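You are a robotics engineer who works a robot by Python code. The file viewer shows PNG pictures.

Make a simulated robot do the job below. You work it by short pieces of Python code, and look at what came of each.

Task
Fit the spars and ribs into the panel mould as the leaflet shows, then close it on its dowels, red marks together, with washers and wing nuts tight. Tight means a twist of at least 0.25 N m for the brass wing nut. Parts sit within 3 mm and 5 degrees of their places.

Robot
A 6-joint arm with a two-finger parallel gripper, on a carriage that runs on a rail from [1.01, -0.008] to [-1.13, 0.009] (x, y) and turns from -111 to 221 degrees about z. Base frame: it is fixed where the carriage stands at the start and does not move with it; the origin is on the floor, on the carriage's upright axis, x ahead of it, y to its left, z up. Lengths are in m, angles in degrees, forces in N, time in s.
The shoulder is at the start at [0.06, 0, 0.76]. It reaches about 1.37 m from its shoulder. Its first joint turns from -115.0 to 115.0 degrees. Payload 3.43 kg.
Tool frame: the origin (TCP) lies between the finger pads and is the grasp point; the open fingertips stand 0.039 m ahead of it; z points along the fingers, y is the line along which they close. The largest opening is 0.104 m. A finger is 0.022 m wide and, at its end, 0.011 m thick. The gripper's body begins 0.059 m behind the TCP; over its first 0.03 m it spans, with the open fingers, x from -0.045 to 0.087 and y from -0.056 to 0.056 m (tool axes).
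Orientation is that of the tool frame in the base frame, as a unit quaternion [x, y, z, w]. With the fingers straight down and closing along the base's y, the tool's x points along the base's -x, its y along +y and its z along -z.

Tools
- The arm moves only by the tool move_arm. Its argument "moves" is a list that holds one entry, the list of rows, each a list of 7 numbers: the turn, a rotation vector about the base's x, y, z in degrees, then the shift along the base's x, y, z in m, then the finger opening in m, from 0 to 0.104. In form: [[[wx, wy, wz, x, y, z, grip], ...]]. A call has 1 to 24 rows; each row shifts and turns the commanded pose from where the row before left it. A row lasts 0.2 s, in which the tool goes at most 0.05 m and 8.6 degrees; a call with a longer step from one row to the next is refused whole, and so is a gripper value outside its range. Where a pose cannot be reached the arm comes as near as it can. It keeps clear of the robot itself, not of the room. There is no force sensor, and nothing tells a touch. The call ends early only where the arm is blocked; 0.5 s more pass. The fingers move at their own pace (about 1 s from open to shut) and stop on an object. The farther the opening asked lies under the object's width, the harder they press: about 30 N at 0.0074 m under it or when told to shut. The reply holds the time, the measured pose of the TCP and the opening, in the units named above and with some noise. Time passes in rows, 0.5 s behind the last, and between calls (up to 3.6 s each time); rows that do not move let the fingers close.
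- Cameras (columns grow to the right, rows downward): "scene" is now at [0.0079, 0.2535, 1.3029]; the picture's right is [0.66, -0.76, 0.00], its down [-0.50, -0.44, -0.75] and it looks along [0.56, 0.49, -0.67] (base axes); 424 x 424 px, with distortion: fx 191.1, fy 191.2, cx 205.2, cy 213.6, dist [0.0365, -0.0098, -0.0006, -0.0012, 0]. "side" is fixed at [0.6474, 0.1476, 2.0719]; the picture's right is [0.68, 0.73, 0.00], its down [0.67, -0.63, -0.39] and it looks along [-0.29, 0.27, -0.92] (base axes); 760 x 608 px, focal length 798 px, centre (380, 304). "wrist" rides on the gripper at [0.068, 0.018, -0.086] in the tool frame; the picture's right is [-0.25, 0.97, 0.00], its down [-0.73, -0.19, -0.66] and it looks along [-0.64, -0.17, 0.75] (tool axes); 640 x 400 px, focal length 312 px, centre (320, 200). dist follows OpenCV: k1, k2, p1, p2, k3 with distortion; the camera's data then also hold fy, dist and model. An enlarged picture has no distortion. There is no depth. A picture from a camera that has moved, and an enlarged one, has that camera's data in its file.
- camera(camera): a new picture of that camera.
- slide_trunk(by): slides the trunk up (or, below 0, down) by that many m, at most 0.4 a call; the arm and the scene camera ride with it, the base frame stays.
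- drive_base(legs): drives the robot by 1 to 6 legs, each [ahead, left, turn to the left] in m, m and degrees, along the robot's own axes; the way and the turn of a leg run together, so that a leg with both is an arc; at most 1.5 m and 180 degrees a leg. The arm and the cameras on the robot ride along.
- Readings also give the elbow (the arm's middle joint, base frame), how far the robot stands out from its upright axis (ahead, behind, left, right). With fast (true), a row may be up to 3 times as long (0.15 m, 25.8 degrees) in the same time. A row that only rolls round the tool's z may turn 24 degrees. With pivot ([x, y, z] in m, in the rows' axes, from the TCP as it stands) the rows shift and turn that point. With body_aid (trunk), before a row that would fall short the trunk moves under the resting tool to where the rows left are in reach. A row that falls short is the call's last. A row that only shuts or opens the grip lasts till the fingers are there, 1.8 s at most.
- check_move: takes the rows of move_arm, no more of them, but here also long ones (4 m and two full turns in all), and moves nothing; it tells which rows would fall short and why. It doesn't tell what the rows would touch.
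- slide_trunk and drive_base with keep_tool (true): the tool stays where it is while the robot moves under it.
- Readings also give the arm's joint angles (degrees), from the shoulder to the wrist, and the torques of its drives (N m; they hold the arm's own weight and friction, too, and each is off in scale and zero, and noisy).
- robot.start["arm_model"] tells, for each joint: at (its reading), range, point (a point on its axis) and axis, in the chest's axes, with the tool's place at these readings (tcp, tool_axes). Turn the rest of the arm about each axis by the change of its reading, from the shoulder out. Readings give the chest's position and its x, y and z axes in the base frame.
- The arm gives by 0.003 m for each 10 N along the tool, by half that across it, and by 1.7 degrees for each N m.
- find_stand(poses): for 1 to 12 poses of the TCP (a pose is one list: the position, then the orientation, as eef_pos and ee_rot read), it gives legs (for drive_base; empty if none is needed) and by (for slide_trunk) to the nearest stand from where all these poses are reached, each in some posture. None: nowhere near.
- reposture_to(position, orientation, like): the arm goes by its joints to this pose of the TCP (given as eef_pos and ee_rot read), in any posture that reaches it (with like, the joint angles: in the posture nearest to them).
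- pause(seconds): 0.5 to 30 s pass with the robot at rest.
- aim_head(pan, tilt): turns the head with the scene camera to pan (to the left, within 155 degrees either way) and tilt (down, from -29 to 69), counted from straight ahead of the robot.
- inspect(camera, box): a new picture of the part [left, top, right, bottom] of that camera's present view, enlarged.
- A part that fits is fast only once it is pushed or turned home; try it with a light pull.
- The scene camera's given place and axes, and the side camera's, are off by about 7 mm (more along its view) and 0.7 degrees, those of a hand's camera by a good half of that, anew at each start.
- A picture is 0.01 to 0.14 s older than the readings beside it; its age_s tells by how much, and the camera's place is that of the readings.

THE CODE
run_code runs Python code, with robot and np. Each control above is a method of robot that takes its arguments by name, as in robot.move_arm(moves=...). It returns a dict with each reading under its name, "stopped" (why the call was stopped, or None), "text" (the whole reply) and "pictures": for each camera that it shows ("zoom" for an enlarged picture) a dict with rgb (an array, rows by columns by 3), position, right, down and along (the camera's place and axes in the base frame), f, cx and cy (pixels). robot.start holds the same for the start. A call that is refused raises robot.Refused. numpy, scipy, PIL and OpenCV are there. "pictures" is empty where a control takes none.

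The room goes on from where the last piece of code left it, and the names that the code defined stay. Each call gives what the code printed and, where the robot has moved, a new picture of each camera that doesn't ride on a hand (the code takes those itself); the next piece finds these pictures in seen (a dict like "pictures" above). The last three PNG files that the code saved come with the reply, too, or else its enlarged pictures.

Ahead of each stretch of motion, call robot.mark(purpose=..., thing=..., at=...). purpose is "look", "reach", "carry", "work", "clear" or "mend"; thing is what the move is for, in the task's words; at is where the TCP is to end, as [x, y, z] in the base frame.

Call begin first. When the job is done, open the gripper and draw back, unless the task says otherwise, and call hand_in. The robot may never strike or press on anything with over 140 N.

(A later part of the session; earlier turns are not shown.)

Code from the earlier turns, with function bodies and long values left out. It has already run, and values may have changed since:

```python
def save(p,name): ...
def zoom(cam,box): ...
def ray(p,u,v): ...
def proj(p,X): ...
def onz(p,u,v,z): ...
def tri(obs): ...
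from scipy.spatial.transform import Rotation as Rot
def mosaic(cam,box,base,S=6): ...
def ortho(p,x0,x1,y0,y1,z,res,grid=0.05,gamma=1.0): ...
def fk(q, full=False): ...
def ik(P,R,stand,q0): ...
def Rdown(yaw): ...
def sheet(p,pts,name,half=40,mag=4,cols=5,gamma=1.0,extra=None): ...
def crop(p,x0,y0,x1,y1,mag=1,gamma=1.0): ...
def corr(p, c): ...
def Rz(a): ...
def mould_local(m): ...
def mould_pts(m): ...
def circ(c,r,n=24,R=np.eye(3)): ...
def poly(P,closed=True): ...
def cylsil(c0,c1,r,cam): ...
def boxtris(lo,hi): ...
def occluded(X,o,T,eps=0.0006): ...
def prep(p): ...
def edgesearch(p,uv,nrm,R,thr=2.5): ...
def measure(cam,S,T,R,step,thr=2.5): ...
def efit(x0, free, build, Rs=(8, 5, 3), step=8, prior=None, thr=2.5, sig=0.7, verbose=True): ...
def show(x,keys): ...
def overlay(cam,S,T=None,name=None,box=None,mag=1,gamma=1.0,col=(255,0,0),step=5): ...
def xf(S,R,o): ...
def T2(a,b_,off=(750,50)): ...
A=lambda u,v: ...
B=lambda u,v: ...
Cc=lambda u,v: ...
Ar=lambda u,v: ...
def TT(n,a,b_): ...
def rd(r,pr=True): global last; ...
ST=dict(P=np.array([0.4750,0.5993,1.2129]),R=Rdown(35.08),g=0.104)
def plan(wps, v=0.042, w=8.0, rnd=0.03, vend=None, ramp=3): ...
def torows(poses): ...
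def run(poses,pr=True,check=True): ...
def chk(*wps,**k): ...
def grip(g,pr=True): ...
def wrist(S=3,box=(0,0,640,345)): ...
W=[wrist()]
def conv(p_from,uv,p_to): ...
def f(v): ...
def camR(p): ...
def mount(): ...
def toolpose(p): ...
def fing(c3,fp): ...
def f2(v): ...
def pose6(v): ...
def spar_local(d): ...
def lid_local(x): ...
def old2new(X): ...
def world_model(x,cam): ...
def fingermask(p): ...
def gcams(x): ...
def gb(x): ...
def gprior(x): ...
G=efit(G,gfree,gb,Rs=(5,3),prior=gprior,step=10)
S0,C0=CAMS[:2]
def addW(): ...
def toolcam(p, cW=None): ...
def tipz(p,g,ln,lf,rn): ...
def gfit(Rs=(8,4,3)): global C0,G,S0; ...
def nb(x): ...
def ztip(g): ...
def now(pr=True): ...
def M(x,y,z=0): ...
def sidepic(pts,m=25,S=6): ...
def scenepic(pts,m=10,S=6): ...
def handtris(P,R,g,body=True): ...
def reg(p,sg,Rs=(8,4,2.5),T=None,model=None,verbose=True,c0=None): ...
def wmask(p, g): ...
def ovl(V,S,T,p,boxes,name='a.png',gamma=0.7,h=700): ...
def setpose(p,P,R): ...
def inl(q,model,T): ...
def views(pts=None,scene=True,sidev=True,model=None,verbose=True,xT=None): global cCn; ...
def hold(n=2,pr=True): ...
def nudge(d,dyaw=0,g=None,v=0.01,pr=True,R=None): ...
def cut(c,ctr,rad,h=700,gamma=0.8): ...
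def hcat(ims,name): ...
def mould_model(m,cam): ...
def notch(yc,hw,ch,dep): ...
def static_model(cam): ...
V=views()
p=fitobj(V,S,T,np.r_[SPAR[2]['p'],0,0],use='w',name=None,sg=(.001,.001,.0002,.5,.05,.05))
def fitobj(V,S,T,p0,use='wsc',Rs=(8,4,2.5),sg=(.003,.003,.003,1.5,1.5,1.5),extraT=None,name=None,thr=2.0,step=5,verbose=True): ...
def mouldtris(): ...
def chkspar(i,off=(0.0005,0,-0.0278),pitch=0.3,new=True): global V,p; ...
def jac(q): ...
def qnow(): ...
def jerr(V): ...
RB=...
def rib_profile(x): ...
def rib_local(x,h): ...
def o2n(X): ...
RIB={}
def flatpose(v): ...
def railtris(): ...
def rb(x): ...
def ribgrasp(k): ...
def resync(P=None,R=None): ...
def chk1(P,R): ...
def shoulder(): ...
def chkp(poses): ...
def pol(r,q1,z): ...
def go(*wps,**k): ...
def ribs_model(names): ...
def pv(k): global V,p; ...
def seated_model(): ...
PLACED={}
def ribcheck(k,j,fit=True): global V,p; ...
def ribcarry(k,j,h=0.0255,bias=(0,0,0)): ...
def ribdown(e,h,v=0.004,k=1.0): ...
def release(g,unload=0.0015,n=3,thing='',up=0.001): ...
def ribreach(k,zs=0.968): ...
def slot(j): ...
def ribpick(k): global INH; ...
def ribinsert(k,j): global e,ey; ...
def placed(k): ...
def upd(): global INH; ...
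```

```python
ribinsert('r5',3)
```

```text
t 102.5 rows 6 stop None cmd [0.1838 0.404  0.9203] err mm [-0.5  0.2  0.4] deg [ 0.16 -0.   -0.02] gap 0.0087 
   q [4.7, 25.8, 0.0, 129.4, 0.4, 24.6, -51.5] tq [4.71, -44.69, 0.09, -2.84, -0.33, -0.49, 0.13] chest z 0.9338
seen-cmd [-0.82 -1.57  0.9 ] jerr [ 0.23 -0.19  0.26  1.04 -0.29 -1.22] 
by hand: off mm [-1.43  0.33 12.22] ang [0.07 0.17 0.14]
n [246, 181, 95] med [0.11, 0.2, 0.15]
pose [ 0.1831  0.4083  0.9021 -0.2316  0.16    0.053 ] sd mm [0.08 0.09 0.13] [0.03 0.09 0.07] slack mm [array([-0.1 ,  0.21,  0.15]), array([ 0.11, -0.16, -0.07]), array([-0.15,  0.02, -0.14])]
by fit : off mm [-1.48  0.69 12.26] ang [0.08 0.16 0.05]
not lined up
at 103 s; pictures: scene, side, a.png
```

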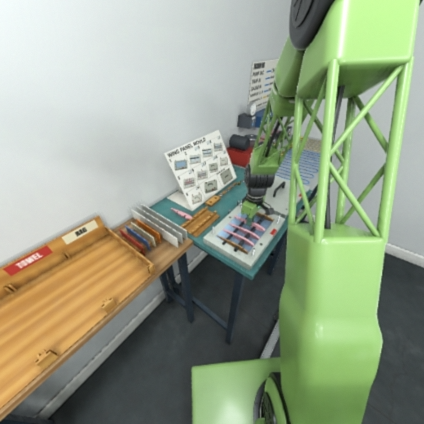

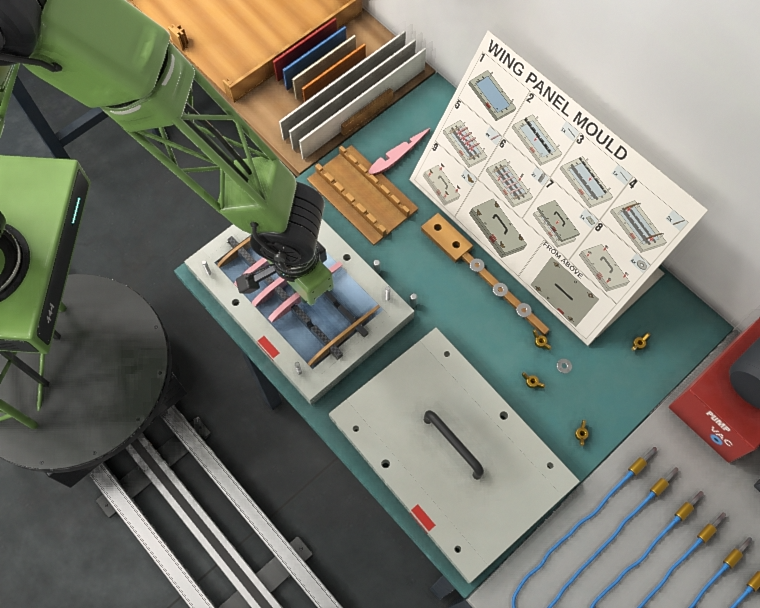

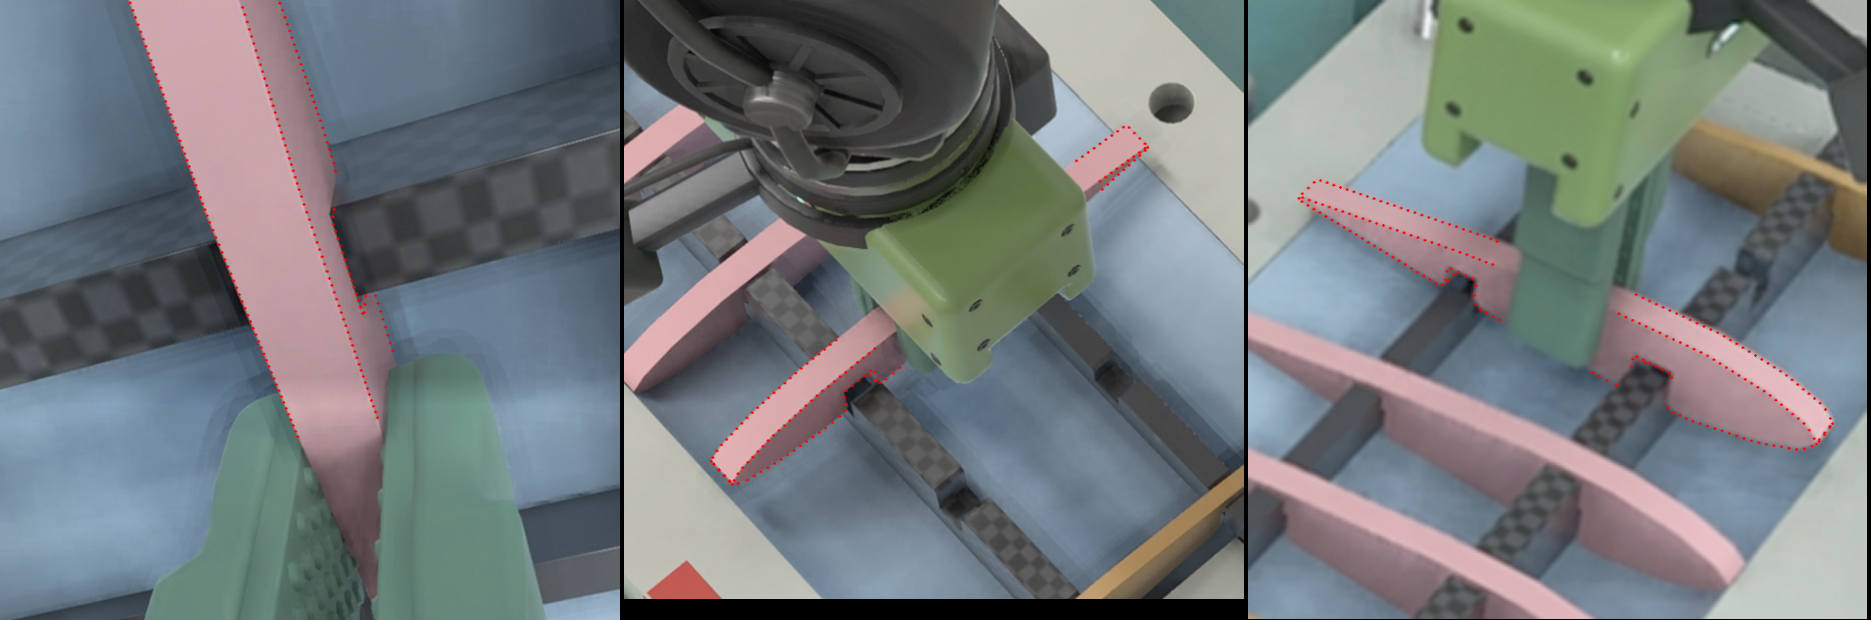

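```python
nudge([0.0006,-0.0002,-0.0008])
e,ey=ribcheck('r5',3)
```

```text
t 103.2 rows 2 stop None cmd [0.1844 0.4038 0.9195] err mm [ 1.1 -0.7  0.1] deg [ 0.24  0.08 -0.02] gap 0.0087 
   q [4.8, 26.0, 0.0, 129.3, 0.4, 24.5, -51.7] tq [5.51, -44.18, 1.07, -3.3, -0.21, -0.33, -0.01] chest z 0.9338
seen-cmd [ 0.43 -1.96 -0.03] jerr [ 0.34 -0.08  0.2   1.08 -0.32 -1.37] 
by hand: off mm [ 0.41 -0.27 10.5 ] ang [0.07 0.2  0.14]
n [251, 177, 97] med [0.12, 0.16, 0.17]
pose [ 0.1849  0.4076  0.9004 -0.2409  0.1986  0.0631] sd mm [0.08 0.08 0.13] [0.03 0.09 0.07] slack mm [array([-0.1 ,  0.27,  0.15]), array([ 0.11, -0.18, -0.07]), array([-0.15, -0.04, -0.16])]
by fit : off mm [ 0.36 -0.05 10.54] ang [0.07 0.2  0.06]
at 103 s; pictures: scene, side, a.png
```

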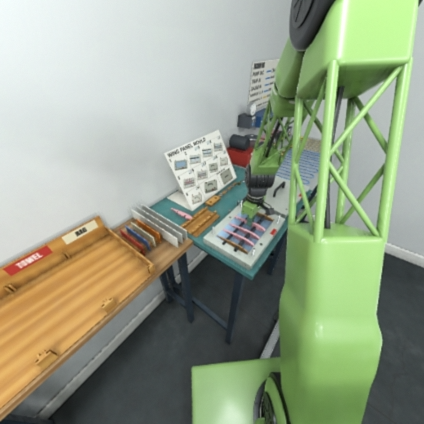

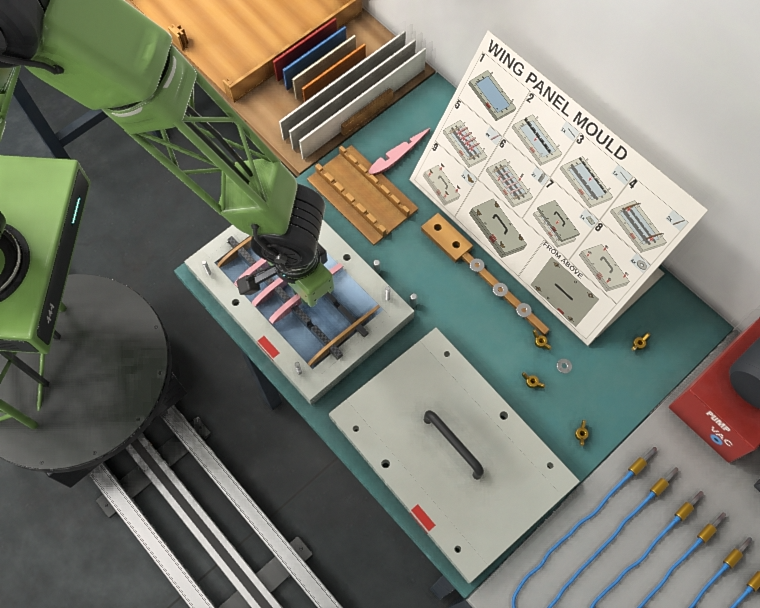

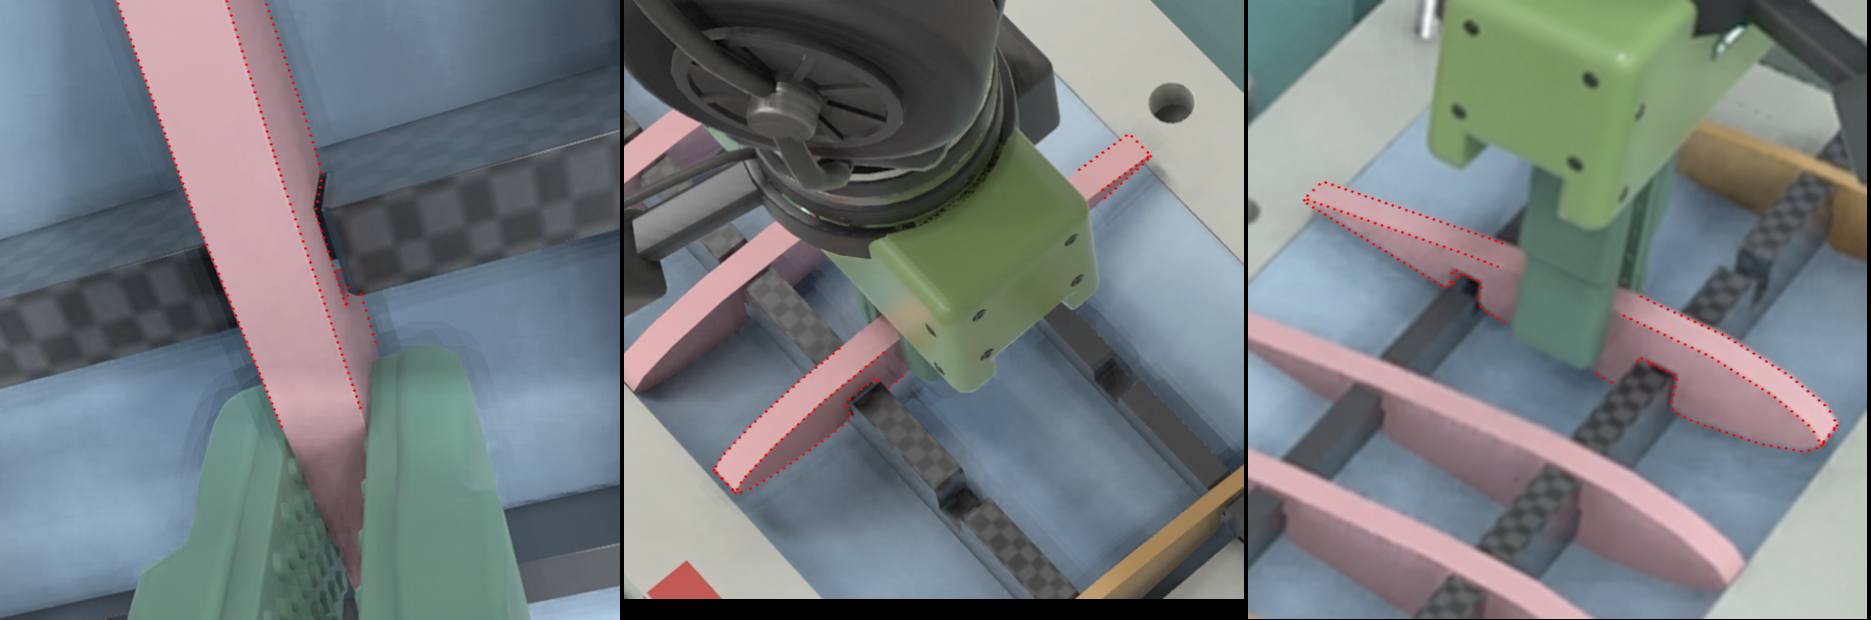

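```python
robot.mark(purpose='work',thing='foam rib',at=[0.1846,0.403,0.908])
nudge([0,0,-e[2]-0.0022],v=0.003)
e,ey=ribcheck('r5',3)
P_=rib_profile(RB);x_,y_=P_[:,0],P_[:,1];cr=x_*np.roll(y_,-1)-np.roll(x_,-1)*y_
print('rib centre of mass (y,z) mm',((x_+np.roll(x_,-1))*cr).sum()/(3*cr.sum())*1000,((y_+np.roll(y_,-1))*cr).sum()/(3*cr.sum())*1000)
```

```text
t 104.8 rows 7 stop None cmd [0.1844 0.4038 0.9067] err mm [ 0.5 -1.1  1.2] deg [ 0.24 -0.08 -0.02] gap 0.0087 
   q [4.8, 26.9, 0.0, 129.9, 0.4, 23.0, -51.6] tq [4.54, -41.96, 0.6, -2.58, -0.42, -0.5, 0.14] chest z 0.9338
seen-cmd [-0.28 -2.08  1.18] jerr [ 0.31 -0.21  0.24  1.16 -0.25 -1.42] 
by hand: off mm [-0.3  -0.39 -1.04] ang [0.06 0.18 0.16]
n [219, 164, 87] med [0.09, 0.2, 0.21]
pose [ 0.1842  0.4072  0.8889 -0.2755  0.1565  0.1582] sd mm [0.08 0.09 0.13] [0.03 0.09 0.07] slack mm [array([-0.18,  0.16,  0.21]), array([ 0.17, -0.07, -0.09]), array([-0.17, -0.14, -0.22])]
by fit : off mm [-0.41 -0.39 -0.95] ang [0.03 0.16 0.16]
rib centre of mass (y,z) mm -11.58046002412498 0.4809131340001785
at 105 s; pictures: scene, side, a.png
```

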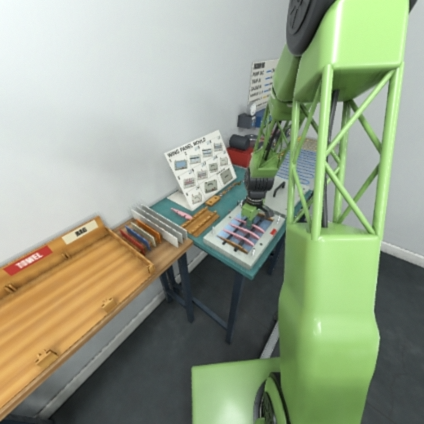

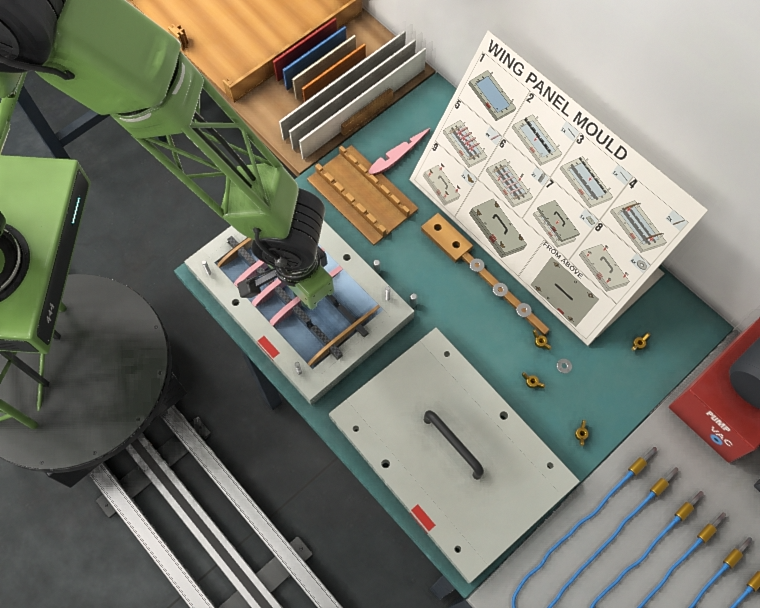

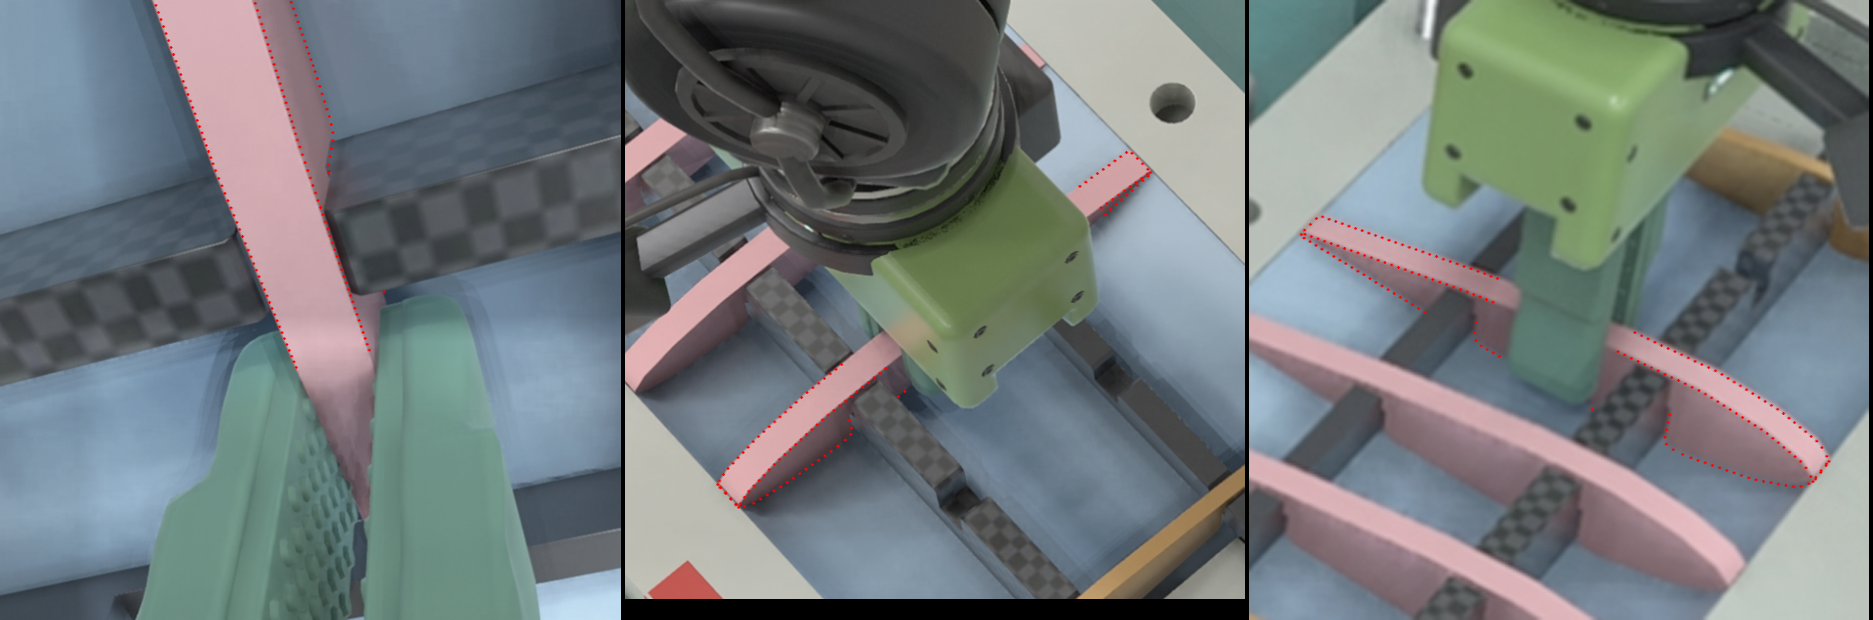

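```python
placed('r5')
release(0.017,thing='foam rib')
Rt=Rot.from_euler('ZYX',[-0.36,0,-2.64],degrees=True).as_matrix()
Pf=RIB['fl'][:3]+Rt@[0,-0.028,-0.003+ztip(0.023)];Rf=Rt@Rdown(90);print(Pf)
robot.mark(purpose='reach',thing='foam rib',at=[float(a) for a in Pf])
go(([ST['P'][0],ST['P'][1],0.968],),([Pf[0]+0.0009,Pf[1]+0.001,0.968],Rf,0.034),(Pf+[0.0009,0.001,0.018],None,None,0.02),rnd=0.03)
pv('fl')
```

```text
t 106.0 rows 4 stop None cmd [0.1844 0.4038 0.9092] err mm [-0.1 -1.1  0.4] deg [ 0.24 -0.08 -0.02] gap 0.0168 
   q [4.8, 26.8, 0.0, 129.8, 0.4, 23.3, -51.6] tq [4.71, -43.99, -0.29, -3.11, -0.4, -0.46, 0.1] chest z 0.9338
[0.0758 0.6899 0.8904]
t 109.3 rows 14 stop None cmd [0.0767 0.6909 0.9084] err mm [-0.7  1.6 -0.1] deg [ 0.05 -0.01  0.04] gap 0.0342 
   q [-19.1, 35.3, 0.0, 109.0, -1.9, 38.0, -25.8] tq [5.33, -54.96, 0.54, -6.06, -0.26, -0.42, 0.17] chest z 0.9338
seen [0.0756 0.6907 0.9082] seen-cmd [-1.1629 -0.1935 -0.2566] [ 0.05  0.39 -0.05] jerr [ 0.03  0.01  0.03  0.61  0.09 -0.48]
at 109 s; pictures: scene, side, a.png
```

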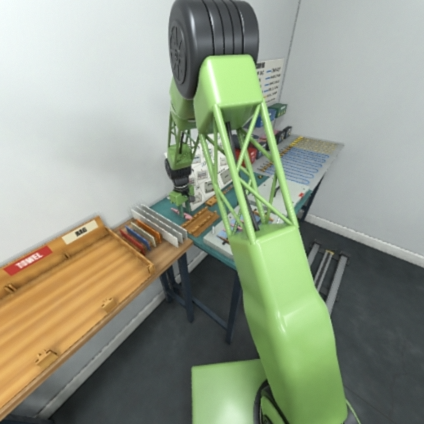

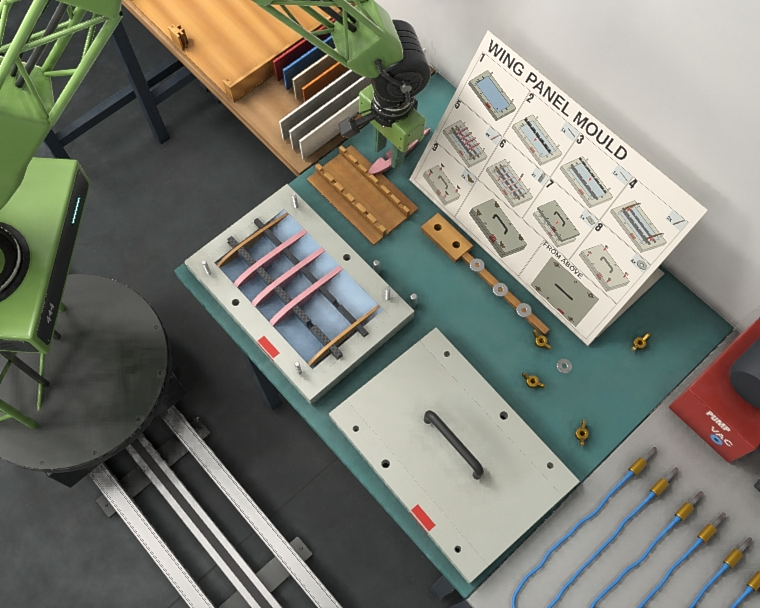

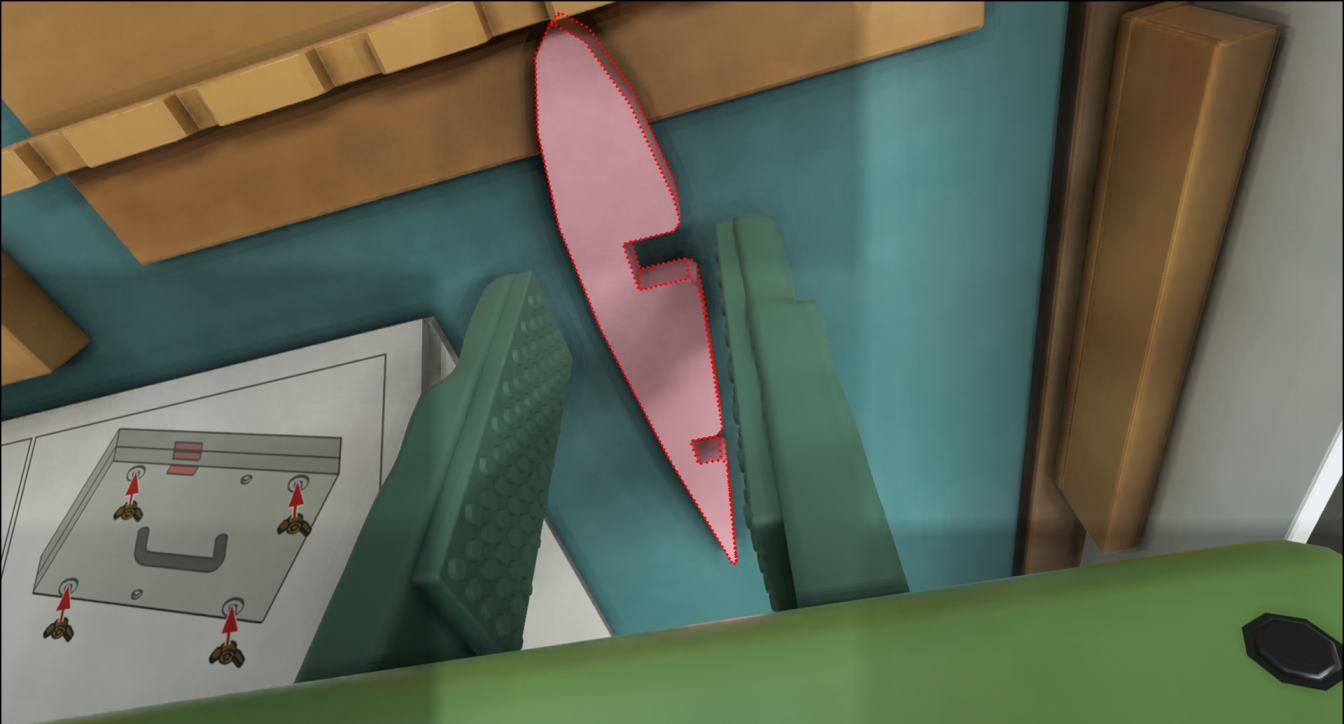

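```python
go((ST['P']+(Pf-V['P'])*[0.6,0.6,1],),v=0.008)
grip(0.0195)
Sfl,Tfl=rib_local(RB,RB['tf'])
def inhand_fit(S,T,Rin,oin,sg=(.002,.002,.002,2,2,2),Rs=(14,6,3),name='a.png'):
    # pose of a held part in the tool frame, from the wrist picture alone
    pw=wrist();g=last['finger_gap'];wmask(pw,g);c=toolcam(pw);c['T']=handtris(np.zeros(3),np.eye(3),g,False)
    S0_=S(c,Rin,oin) if callable(S) else S
    q=fitobj({'w':c},xf(S0_,Rin,0),None if T is None else xf(T,Rin,0),np.r_[oin,0,0,0],use='w',Rs=Rs,sg=sg)
    R,o=pose6(q);R=R@Rin
    if name: overlay(c,xf(S0_,R,o),np.concatenate([c['T']]+([] if T is None else [xf(T,R,o)])),name,mag=0.7)
    return R,o
R,o=flatpose(np.r_[RIB['fl'][:3],-0.36,0,-2.64])
INH=inhand_fit(Sfl,Tfl,Rf.T@R,Rf.T@(o-Pf));print(INH[1],Rf.T@(o-Pf))
assert 0.02<last['finger_gap']<0.025
robot.mark(purpose='carry',thing='foam rib',at=[0.50,0.30,0.912])
go((ST['P']+[0,0.001,0.03],None,None,0.015),([0.078,0.66,0.98],),([0.11,0.56,0.99],Rdown(75)),rnd=0.03)
r=rd(robot.drive_base(legs=[[0,0,-22]]))
resync();sh,hd=shoulder();HEAD=hd;print(ST['P'],Rot.from_matrix(ST['R']@Rdown(0).T).as_rotvec(degrees=True),sh,hd)
```

```text
t 110.6 rows 5 stop None cmd [0.0769 0.6904 0.8907] err mm [-1.6 -0.4  1.3] deg [ 0.05 -0.01  0.04] gap 0.0342 
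   q [-19.0, 36.3, 0.0, 109.7, -2.0, 36.3, -25.8] tq [4.47, -55.6, 1.22, -4.93, -0.45, -0.48, 0.15] chest z 0.9338
t 111.4 rows 1 stop None cmd [0.0769 0.6904 0.8907] err mm [-1.5 -0.5  1.2] deg [ 0.05 -0.01  0.04] gap 0.023 
   q [-19.0, 36.3, 0.0, 109.7, -2.0, 36.3, -25.8] tq [5.04, -55.71, 1.2, -5.4, -0.29, -0.46, 0.1] chest z 0.9338
n [306] med [0.16]
pose [-0.0289  0.0001  0.0218 -0.0807 -0.1124  0.354 ] sd mm [0.12 0.12 0.14] [0.12 0.16 0.15] slack mm [array([ 0., -0., -0.])]
[-0.0289  0.0001  0.0218] [-0.028  0.     0.021]
t 113.5 rows 8 stop None cmd [0.11 0.56 0.99] err mm [ 1.3 -0.4  1.2] deg [ 0.07 -0.09  0.05] gap 0.023 
   q [-10.4, 24.2, 0.0, 118.5, 0.0, 37.3, -21.3] tq [4.01, -45.13, 0.51, -6.21, -0.29, -0.57, 0.08] chest z 0.9338
t 114.9 stop None pos [0.2897, 0.3587, 0.9914] rot [-0.444, 0.896, 0.001, 0.001] gap 0.023 
  q [-10.4, 24.2, 0.0, 118.5, 0.2, 37.3, -21.5] tq [2.85, -45.11, 0.17, -6.26, -0.27, -0.55, 0.03] base [-0.3123, 0.0004, 21.2] chest [-0.3135, 0.0029, 0.9338]
[0.2898 0.3582 0.991 ] [ 0.0812 -0.0687 52.7548] [-0.2575  0.0244  0.9338] 20.98856173147426
at 115 s; pictures: scene, side, a.png
```

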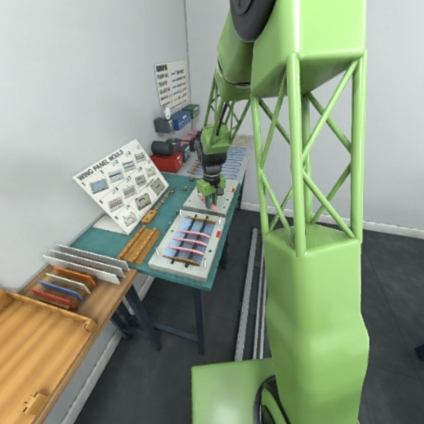

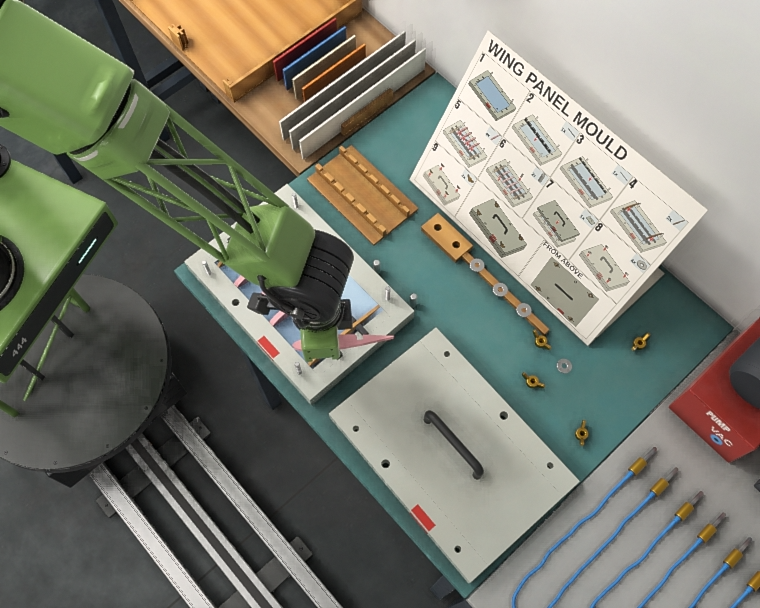

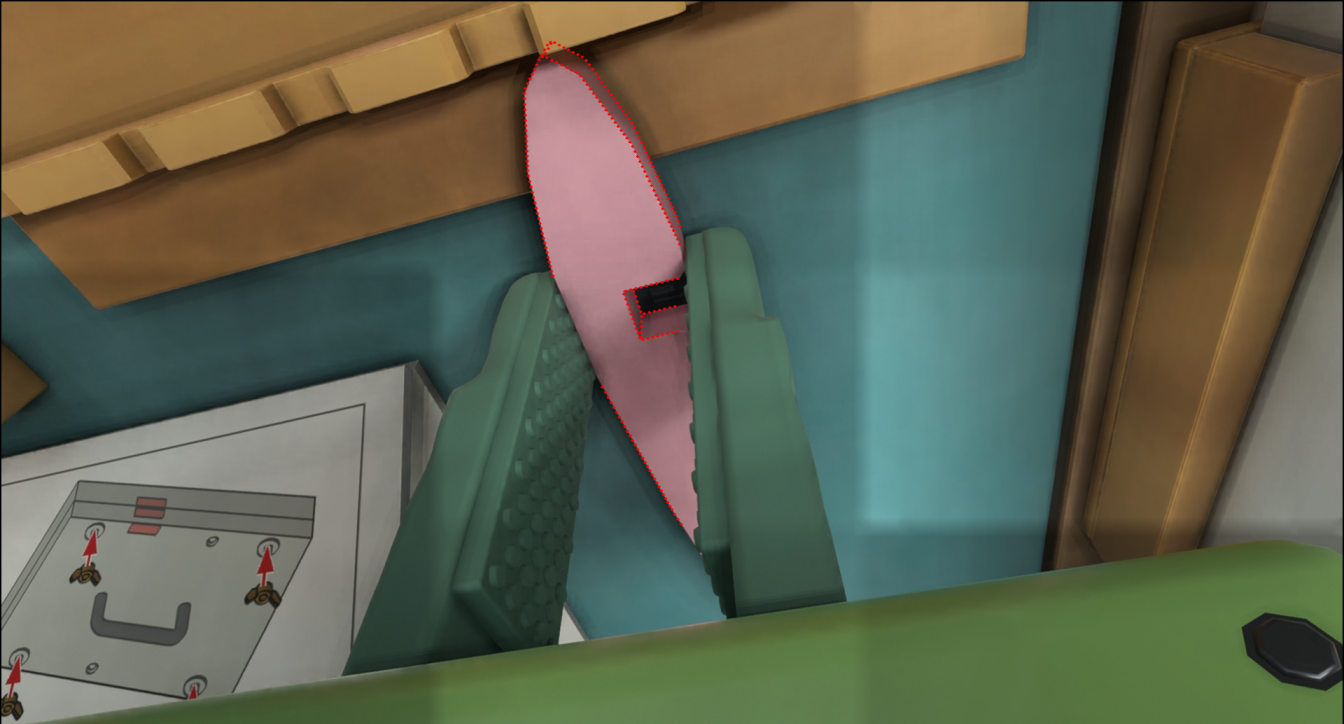

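```python
Rl,ol=pose6(G['lid']);ly=G['lid'][3]
def L(x,y,z=0): return ol+Rl@[x,y,z]
Rrib,orib=flatpose(np.r_[L(-0.05,-0.1075,0.0045),ly-90,0,0])
Rp=Rrib@INH[0].T;Pp=orib-Rp@INH[1];print(Pp,Rot.from_matrix(Rp@Rdown(0).T).as_rotvec(degrees=True))
def Rx(a): return Rot.from_euler('x',a,degrees=True).as_matrix()
def Rh(a): return Rl@Rx(a)@Rdown(0)
seq=[(Pp+[0,0,0.03],Rp)]+[(L(-0.058,-0.108-0.05*a/90,0.05-0.045*a/90),Rh(a)) for a in range(10,91,10)]+[(L(-0.058,-0.132,0.0045),Rh(90))]
print(chkp(seq))
qq=qnow()
for P_,R_ in seq:
    qq,er=ik(P_,R_,(-0.3135,hd,0.9338),qq);print(qq.round(0),round(er,4))
go(([Pp[0],Pp[1]+0.001,0.975],Rp),(Pp+[0,0.001,0.006],None,None,0.02),rnd=0.04)
def lidpts(): return [L(a,b_,c) for a in(-.16,.06) for b_ in(-.14,-.07) for c in(-0.02,0.02)]
def flatcheck(held=True,p0=None):
    global V,p
    if held: Rg=ST['R']@INH[0];og=np.array(last['eef_pos'])+ST['R']@INH[1]
    else: Rg,og=p0
    V=views(lidpts(),verbose=False,xT=xf(Tfl,Rg,og))
    if held: Rg=V['R']@INH[0];og=V['P']+V['R']@INH[1]
    print('seen-cmd',((V['P']-ST['P'])*1000).round(2),Rot.from_matrix(V['R']@ST['R'].T).as_rotvec(degrees=True).round(2),'guess off',(Rl.T@(og-orib)*1000).round(2))
    S_,T_=xf(Sfl,Rrib,0),xf(Tfl,Rrib,0)
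    p=fitobj(V,S_,T_,np.r_[og,Rot.from_matrix(Rg@Rrib.T).as_euler('ZYX',degrees=True)],Rs=(6,3,2),sg=(.001,.001,.001,1,1,1))
    e=Rl.T@(p[:3]-orib);print('off (lid axes) mm',(e*1000).round(2),'ang',p[3:].round(2))
    ovl(V,S_,T_,p,[('w',orib+[-0.03,0,0],0.05),('s',orib,0.085),('c',orib,0.07)],'a.png',h=620)
    return e
cCn=np.zeros(6)
e=flatcheck()
```

```text
[0.4361 0.3036 0.9101] [ 0.3564  0.1049 -2.6144]
every row is in reach
[ -1.  34. 107.   1.  39.  24.] 0.0
[  3.  35. 107.  16.  35.   8.] 0.0
[  6.  35. 110.  35.  34. -12.] 0.0
[  9.  36. 112.  54.  37. -30.] 0.0
[ 11.  37. 114.  68.  43. -45.] 0.0
[ 14.  39. 115.  78.  51. -56.] 0.0
[ 16.  41. 116.  84.  60. -64.] 0.0
[ 18.  44. 117.  89.  69. -70.] 0.0
[ 19.  48. 118.  92.  79. -75.] 0.0
[ 20.  51. 117.  94.  89. -79.] 0.0
[ 18.  51. 117.  96.  89. -78.] 0.0
t 117.7 rows 12 stop None cmd [0.4361 0.3046 0.9161] err mm [-0.2  1.9 -0.2] deg [0.1  0.01 0.21] gap 0.023 
   q [-1.0, 35.0, 0.0, 108.1, 0.8, 36.8, 23.7] tq [4.85, -55.01, 1.27, -6.06, -0.36, -0.51, -0.01] chest z 0.9338
seen-cmd [0.03 0.47 0.13] [0.1  0.04 0.28] guess off [-0.05  1.65  6.11]
n [312, 172, 35] med [0.14, 0.32, 0.18]
pose [ 0.4651  0.304   0.8943  0.0118 -0.0602  0.5783] sd mm [0.08 0.08 0.12] [0.04 0.13 0.12] slack mm [array([ 0.05, -0.11, -0.  ]), array([-0.03,  0.08,  0.01]), array([-0.02,  0.01, -0.03])]
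off (lid axes) mm [0.01 1.53 6.11] ang [ 0.01 -0.06  0.58]
at 118 s; pictures: scene, side, a.png
```

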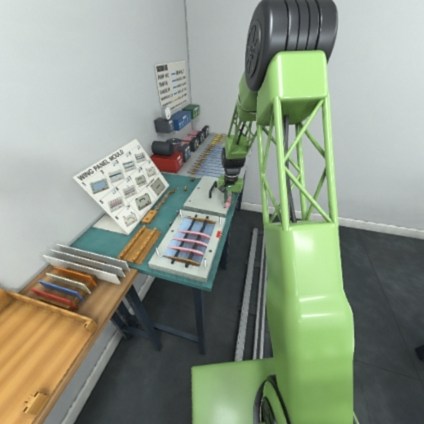

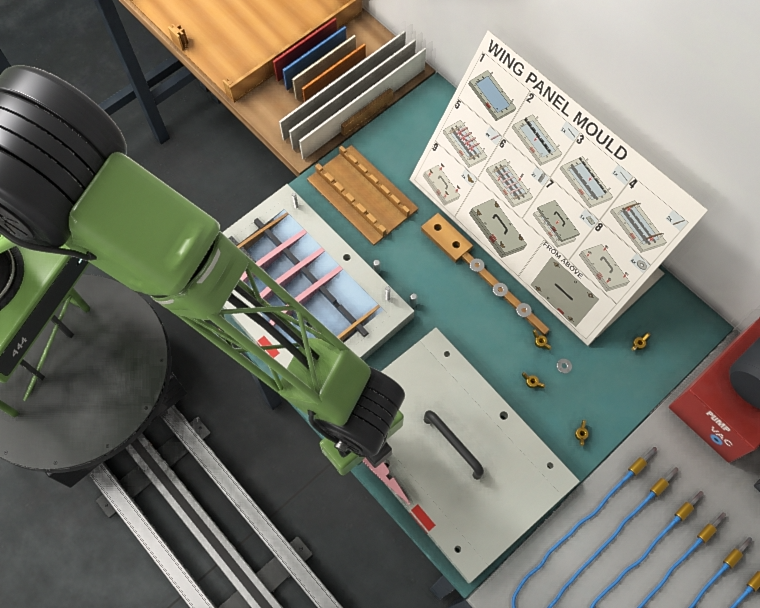

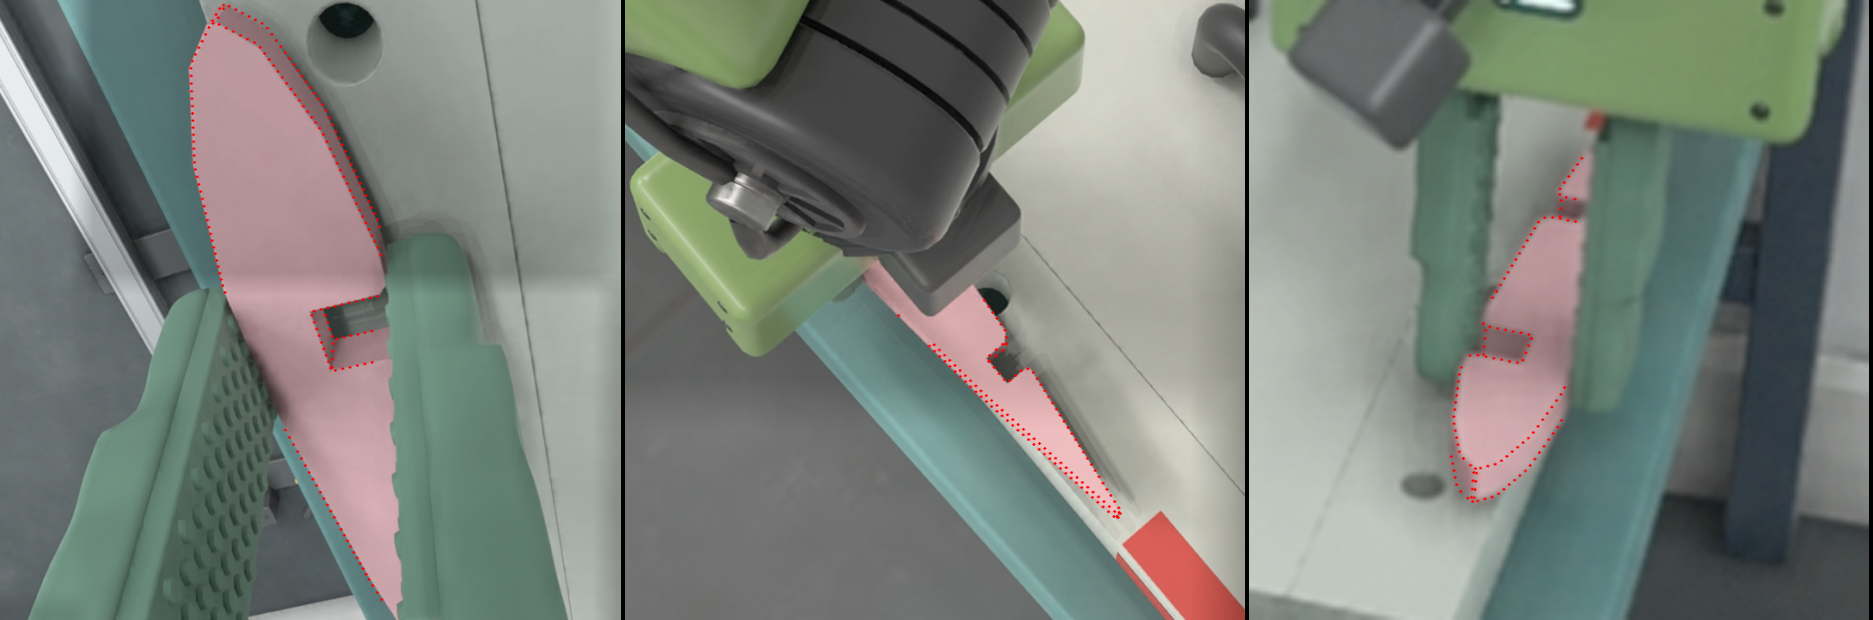

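```python
go((ST['P']+[0,-0.0011,-0.002],),(ST['P']+[0,-0.0011,-0.0064],),v=0.003,rnd=0.001)
e=flatcheck()
```

```text
t 118.7 rows 5 stop None cmd [0.4361 0.3035 0.9097] err mm [0.1 1.  0.9] deg [0.1  0.01 0.21] gap 0.023 
   q [-0.9, 35.4, 0.0, 108.3, 0.8, 36.2, 23.6] tq [4.94, -54.73, 0.95, -6.53, -0.28, -0.6, 0.06] chest z 0.9338
seen-cmd [0.49 0.67 0.54] [ 0.15 -0.02  0.21] guess off [0.47 0.76 0.15]
n [312, 153, 37] med [0.14, 0.28, 0.16]
pose [ 0.4656  0.3031  0.8885  0.0403 -0.2661  0.5561] sd mm [0.08 0.08 0.12] [0.05 0.13 0.13] slack mm [array([ 0.12, -0.09, -0.04]), array([-0.09,  0.06,  0.01]), array([0.04, 0.01, 0.06])]
off (lid axes) mm [0.57 0.66 0.24] ang [ 0.04 -0.27  0.56]
at 119 s; pictures: scene, side, a.png
```

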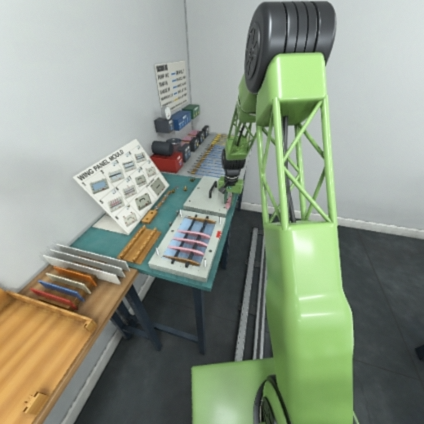

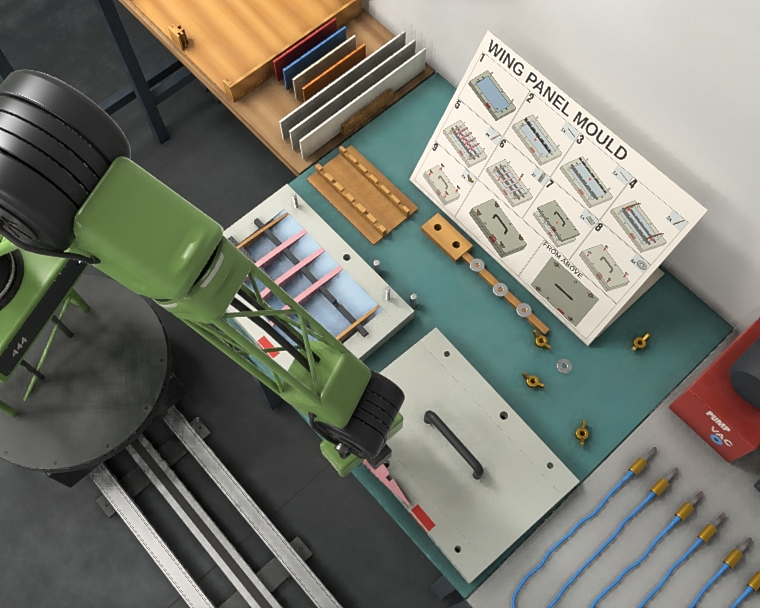

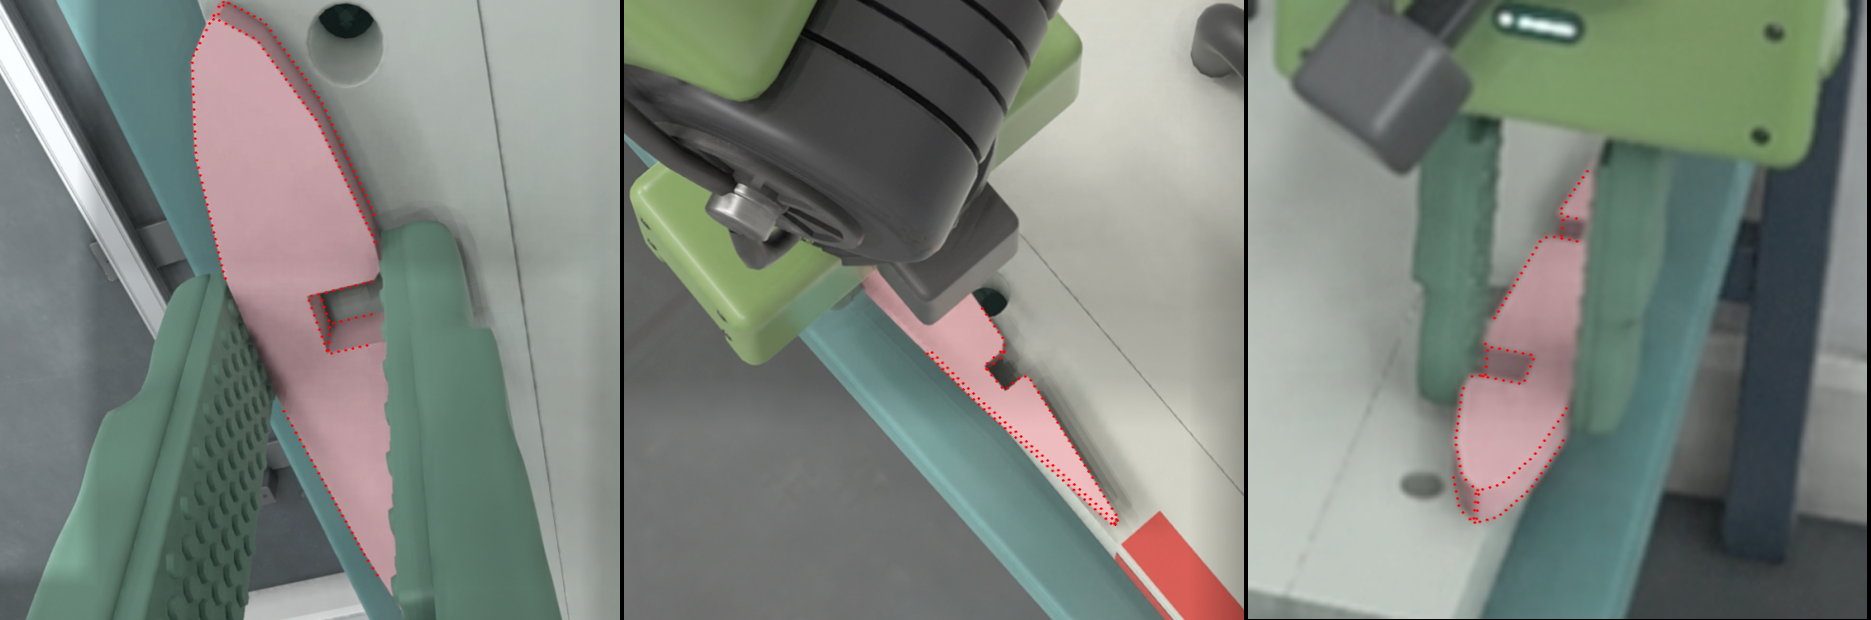

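```python
nudge([0,-0.0005,-0.0002])
robot.mark(purpose='clear',thing='foam rib',at=[0.436,0.303,0.93])
grip(0.031)
Rg=pose6(p)[0]@Rrib;e=flatcheck(False,(Rg,p[:3]))
```

```text
t 119.3 rows 2 stop None cmd [0.4361 0.303  0.9095] err mm [0.2 2.3 0.4] deg [0.22 0.   0.21] gap 0.023 
   q [-0.8, 35.4, 0.0, 108.3, 0.9, 36.2, 23.5] tq [5.21, -52.99, 0.68, -5.63, -0.34, -0.5, 0.07] chest z 0.9338
t 119.9 rows 1 stop None cmd [0.4361 0.303  0.9095] err mm [0.2 2.1 0. ] deg [0.22 0.   0.21] gap 0.0305 
   q [-0.8, 35.4, 0.0, 108.4, 0.9, 36.1, 23.5] tq [4.58, -56.07, 0.73, -6.0, -0.27, -0.5, 0.01] chest z 0.9338
seen-cmd [0.8  0.19 0.12] [0.23 0.04 0.2 ] guess off [0.57 0.66 0.24]
n [337, 172, 47] med [0.35, 0.41, 0.35]
pose [0.4653 0.3025 0.8891 0.101  0.8065 0.5685] sd mm [0.08 0.08 0.12] [0.04 0.12 0.15] slack mm [array([ 0.65, -0.32, -0.23]), array([-0.51,  0.2 ,  0.08]), array([0.24, 0.11, 0.32])]
off (lid axes) mm [0.29 0.05 0.87] ang [0.1  0.81 0.57]
at 120 s; pictures: scene, side, a.png
```

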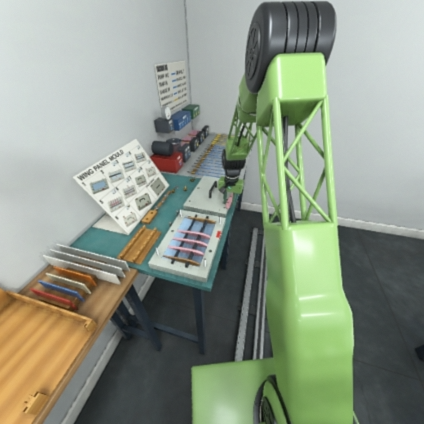

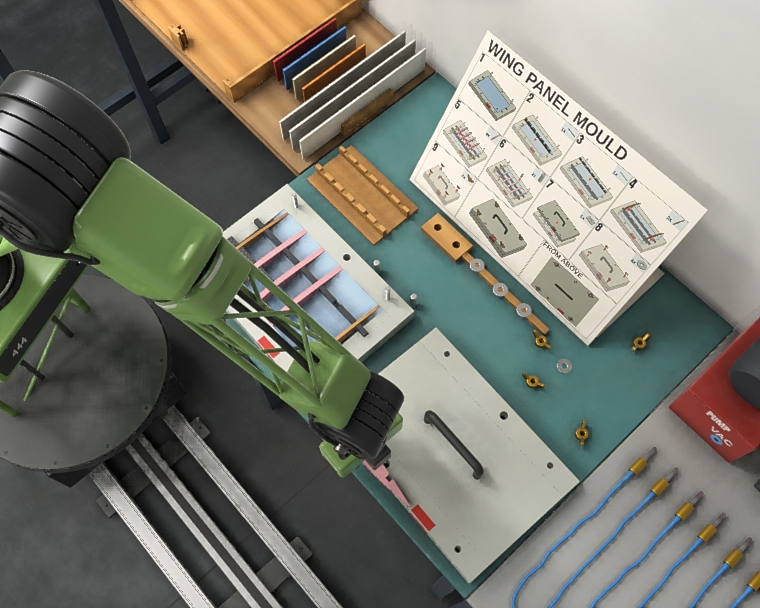

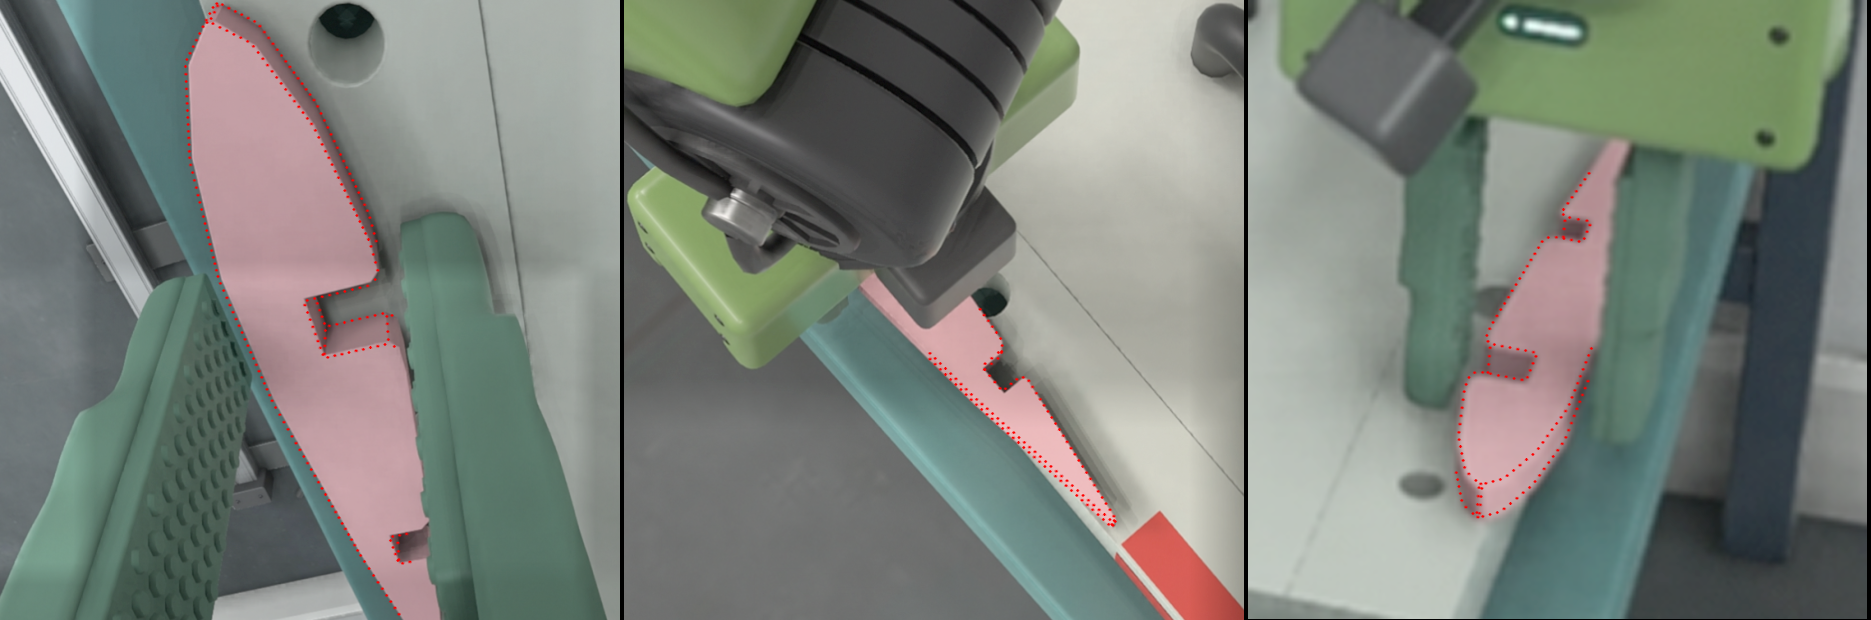

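```python
c=toolcam(W[2])
for uv in[(1007,327),(1060,313),(1090,330),(1105,370),(1120,437),(1145,438),(1170,545),(1215,690),(1265,848)]:
    d=ray(c,*uv);X=c['position']+d*(0.0107-c['position'][0])/d[0];print(uv,'thick',round((X[1]-0.01495)*1000,1),'from tip',round((ztip(0.0299)-X[2])*1000,1))
save(ortho(S0,0.36,0.56,0.255,0.33,0.860,0.00016,0.01),'a.png')
```

```text
(1007, 327) thick 0.9 from tip -0.1
(1060, 313) thick 7.7 from tip -0.3
(1090, 330) thick 10.8 from tip 6.1
(1105, 370) thick 11.4 from tip 16.3
(1120, 437) thick 11.2 from tip 30.1
(1145, 438) thick 13.6 from tip 31.3
(1170, 545) thick 13.1 from tip 48.1
(1215, 690) thick 13.5 from tip 65.1
(1265, 848) thick 13.8 from tip 78.4
at 120 s; pictures: a.png
```

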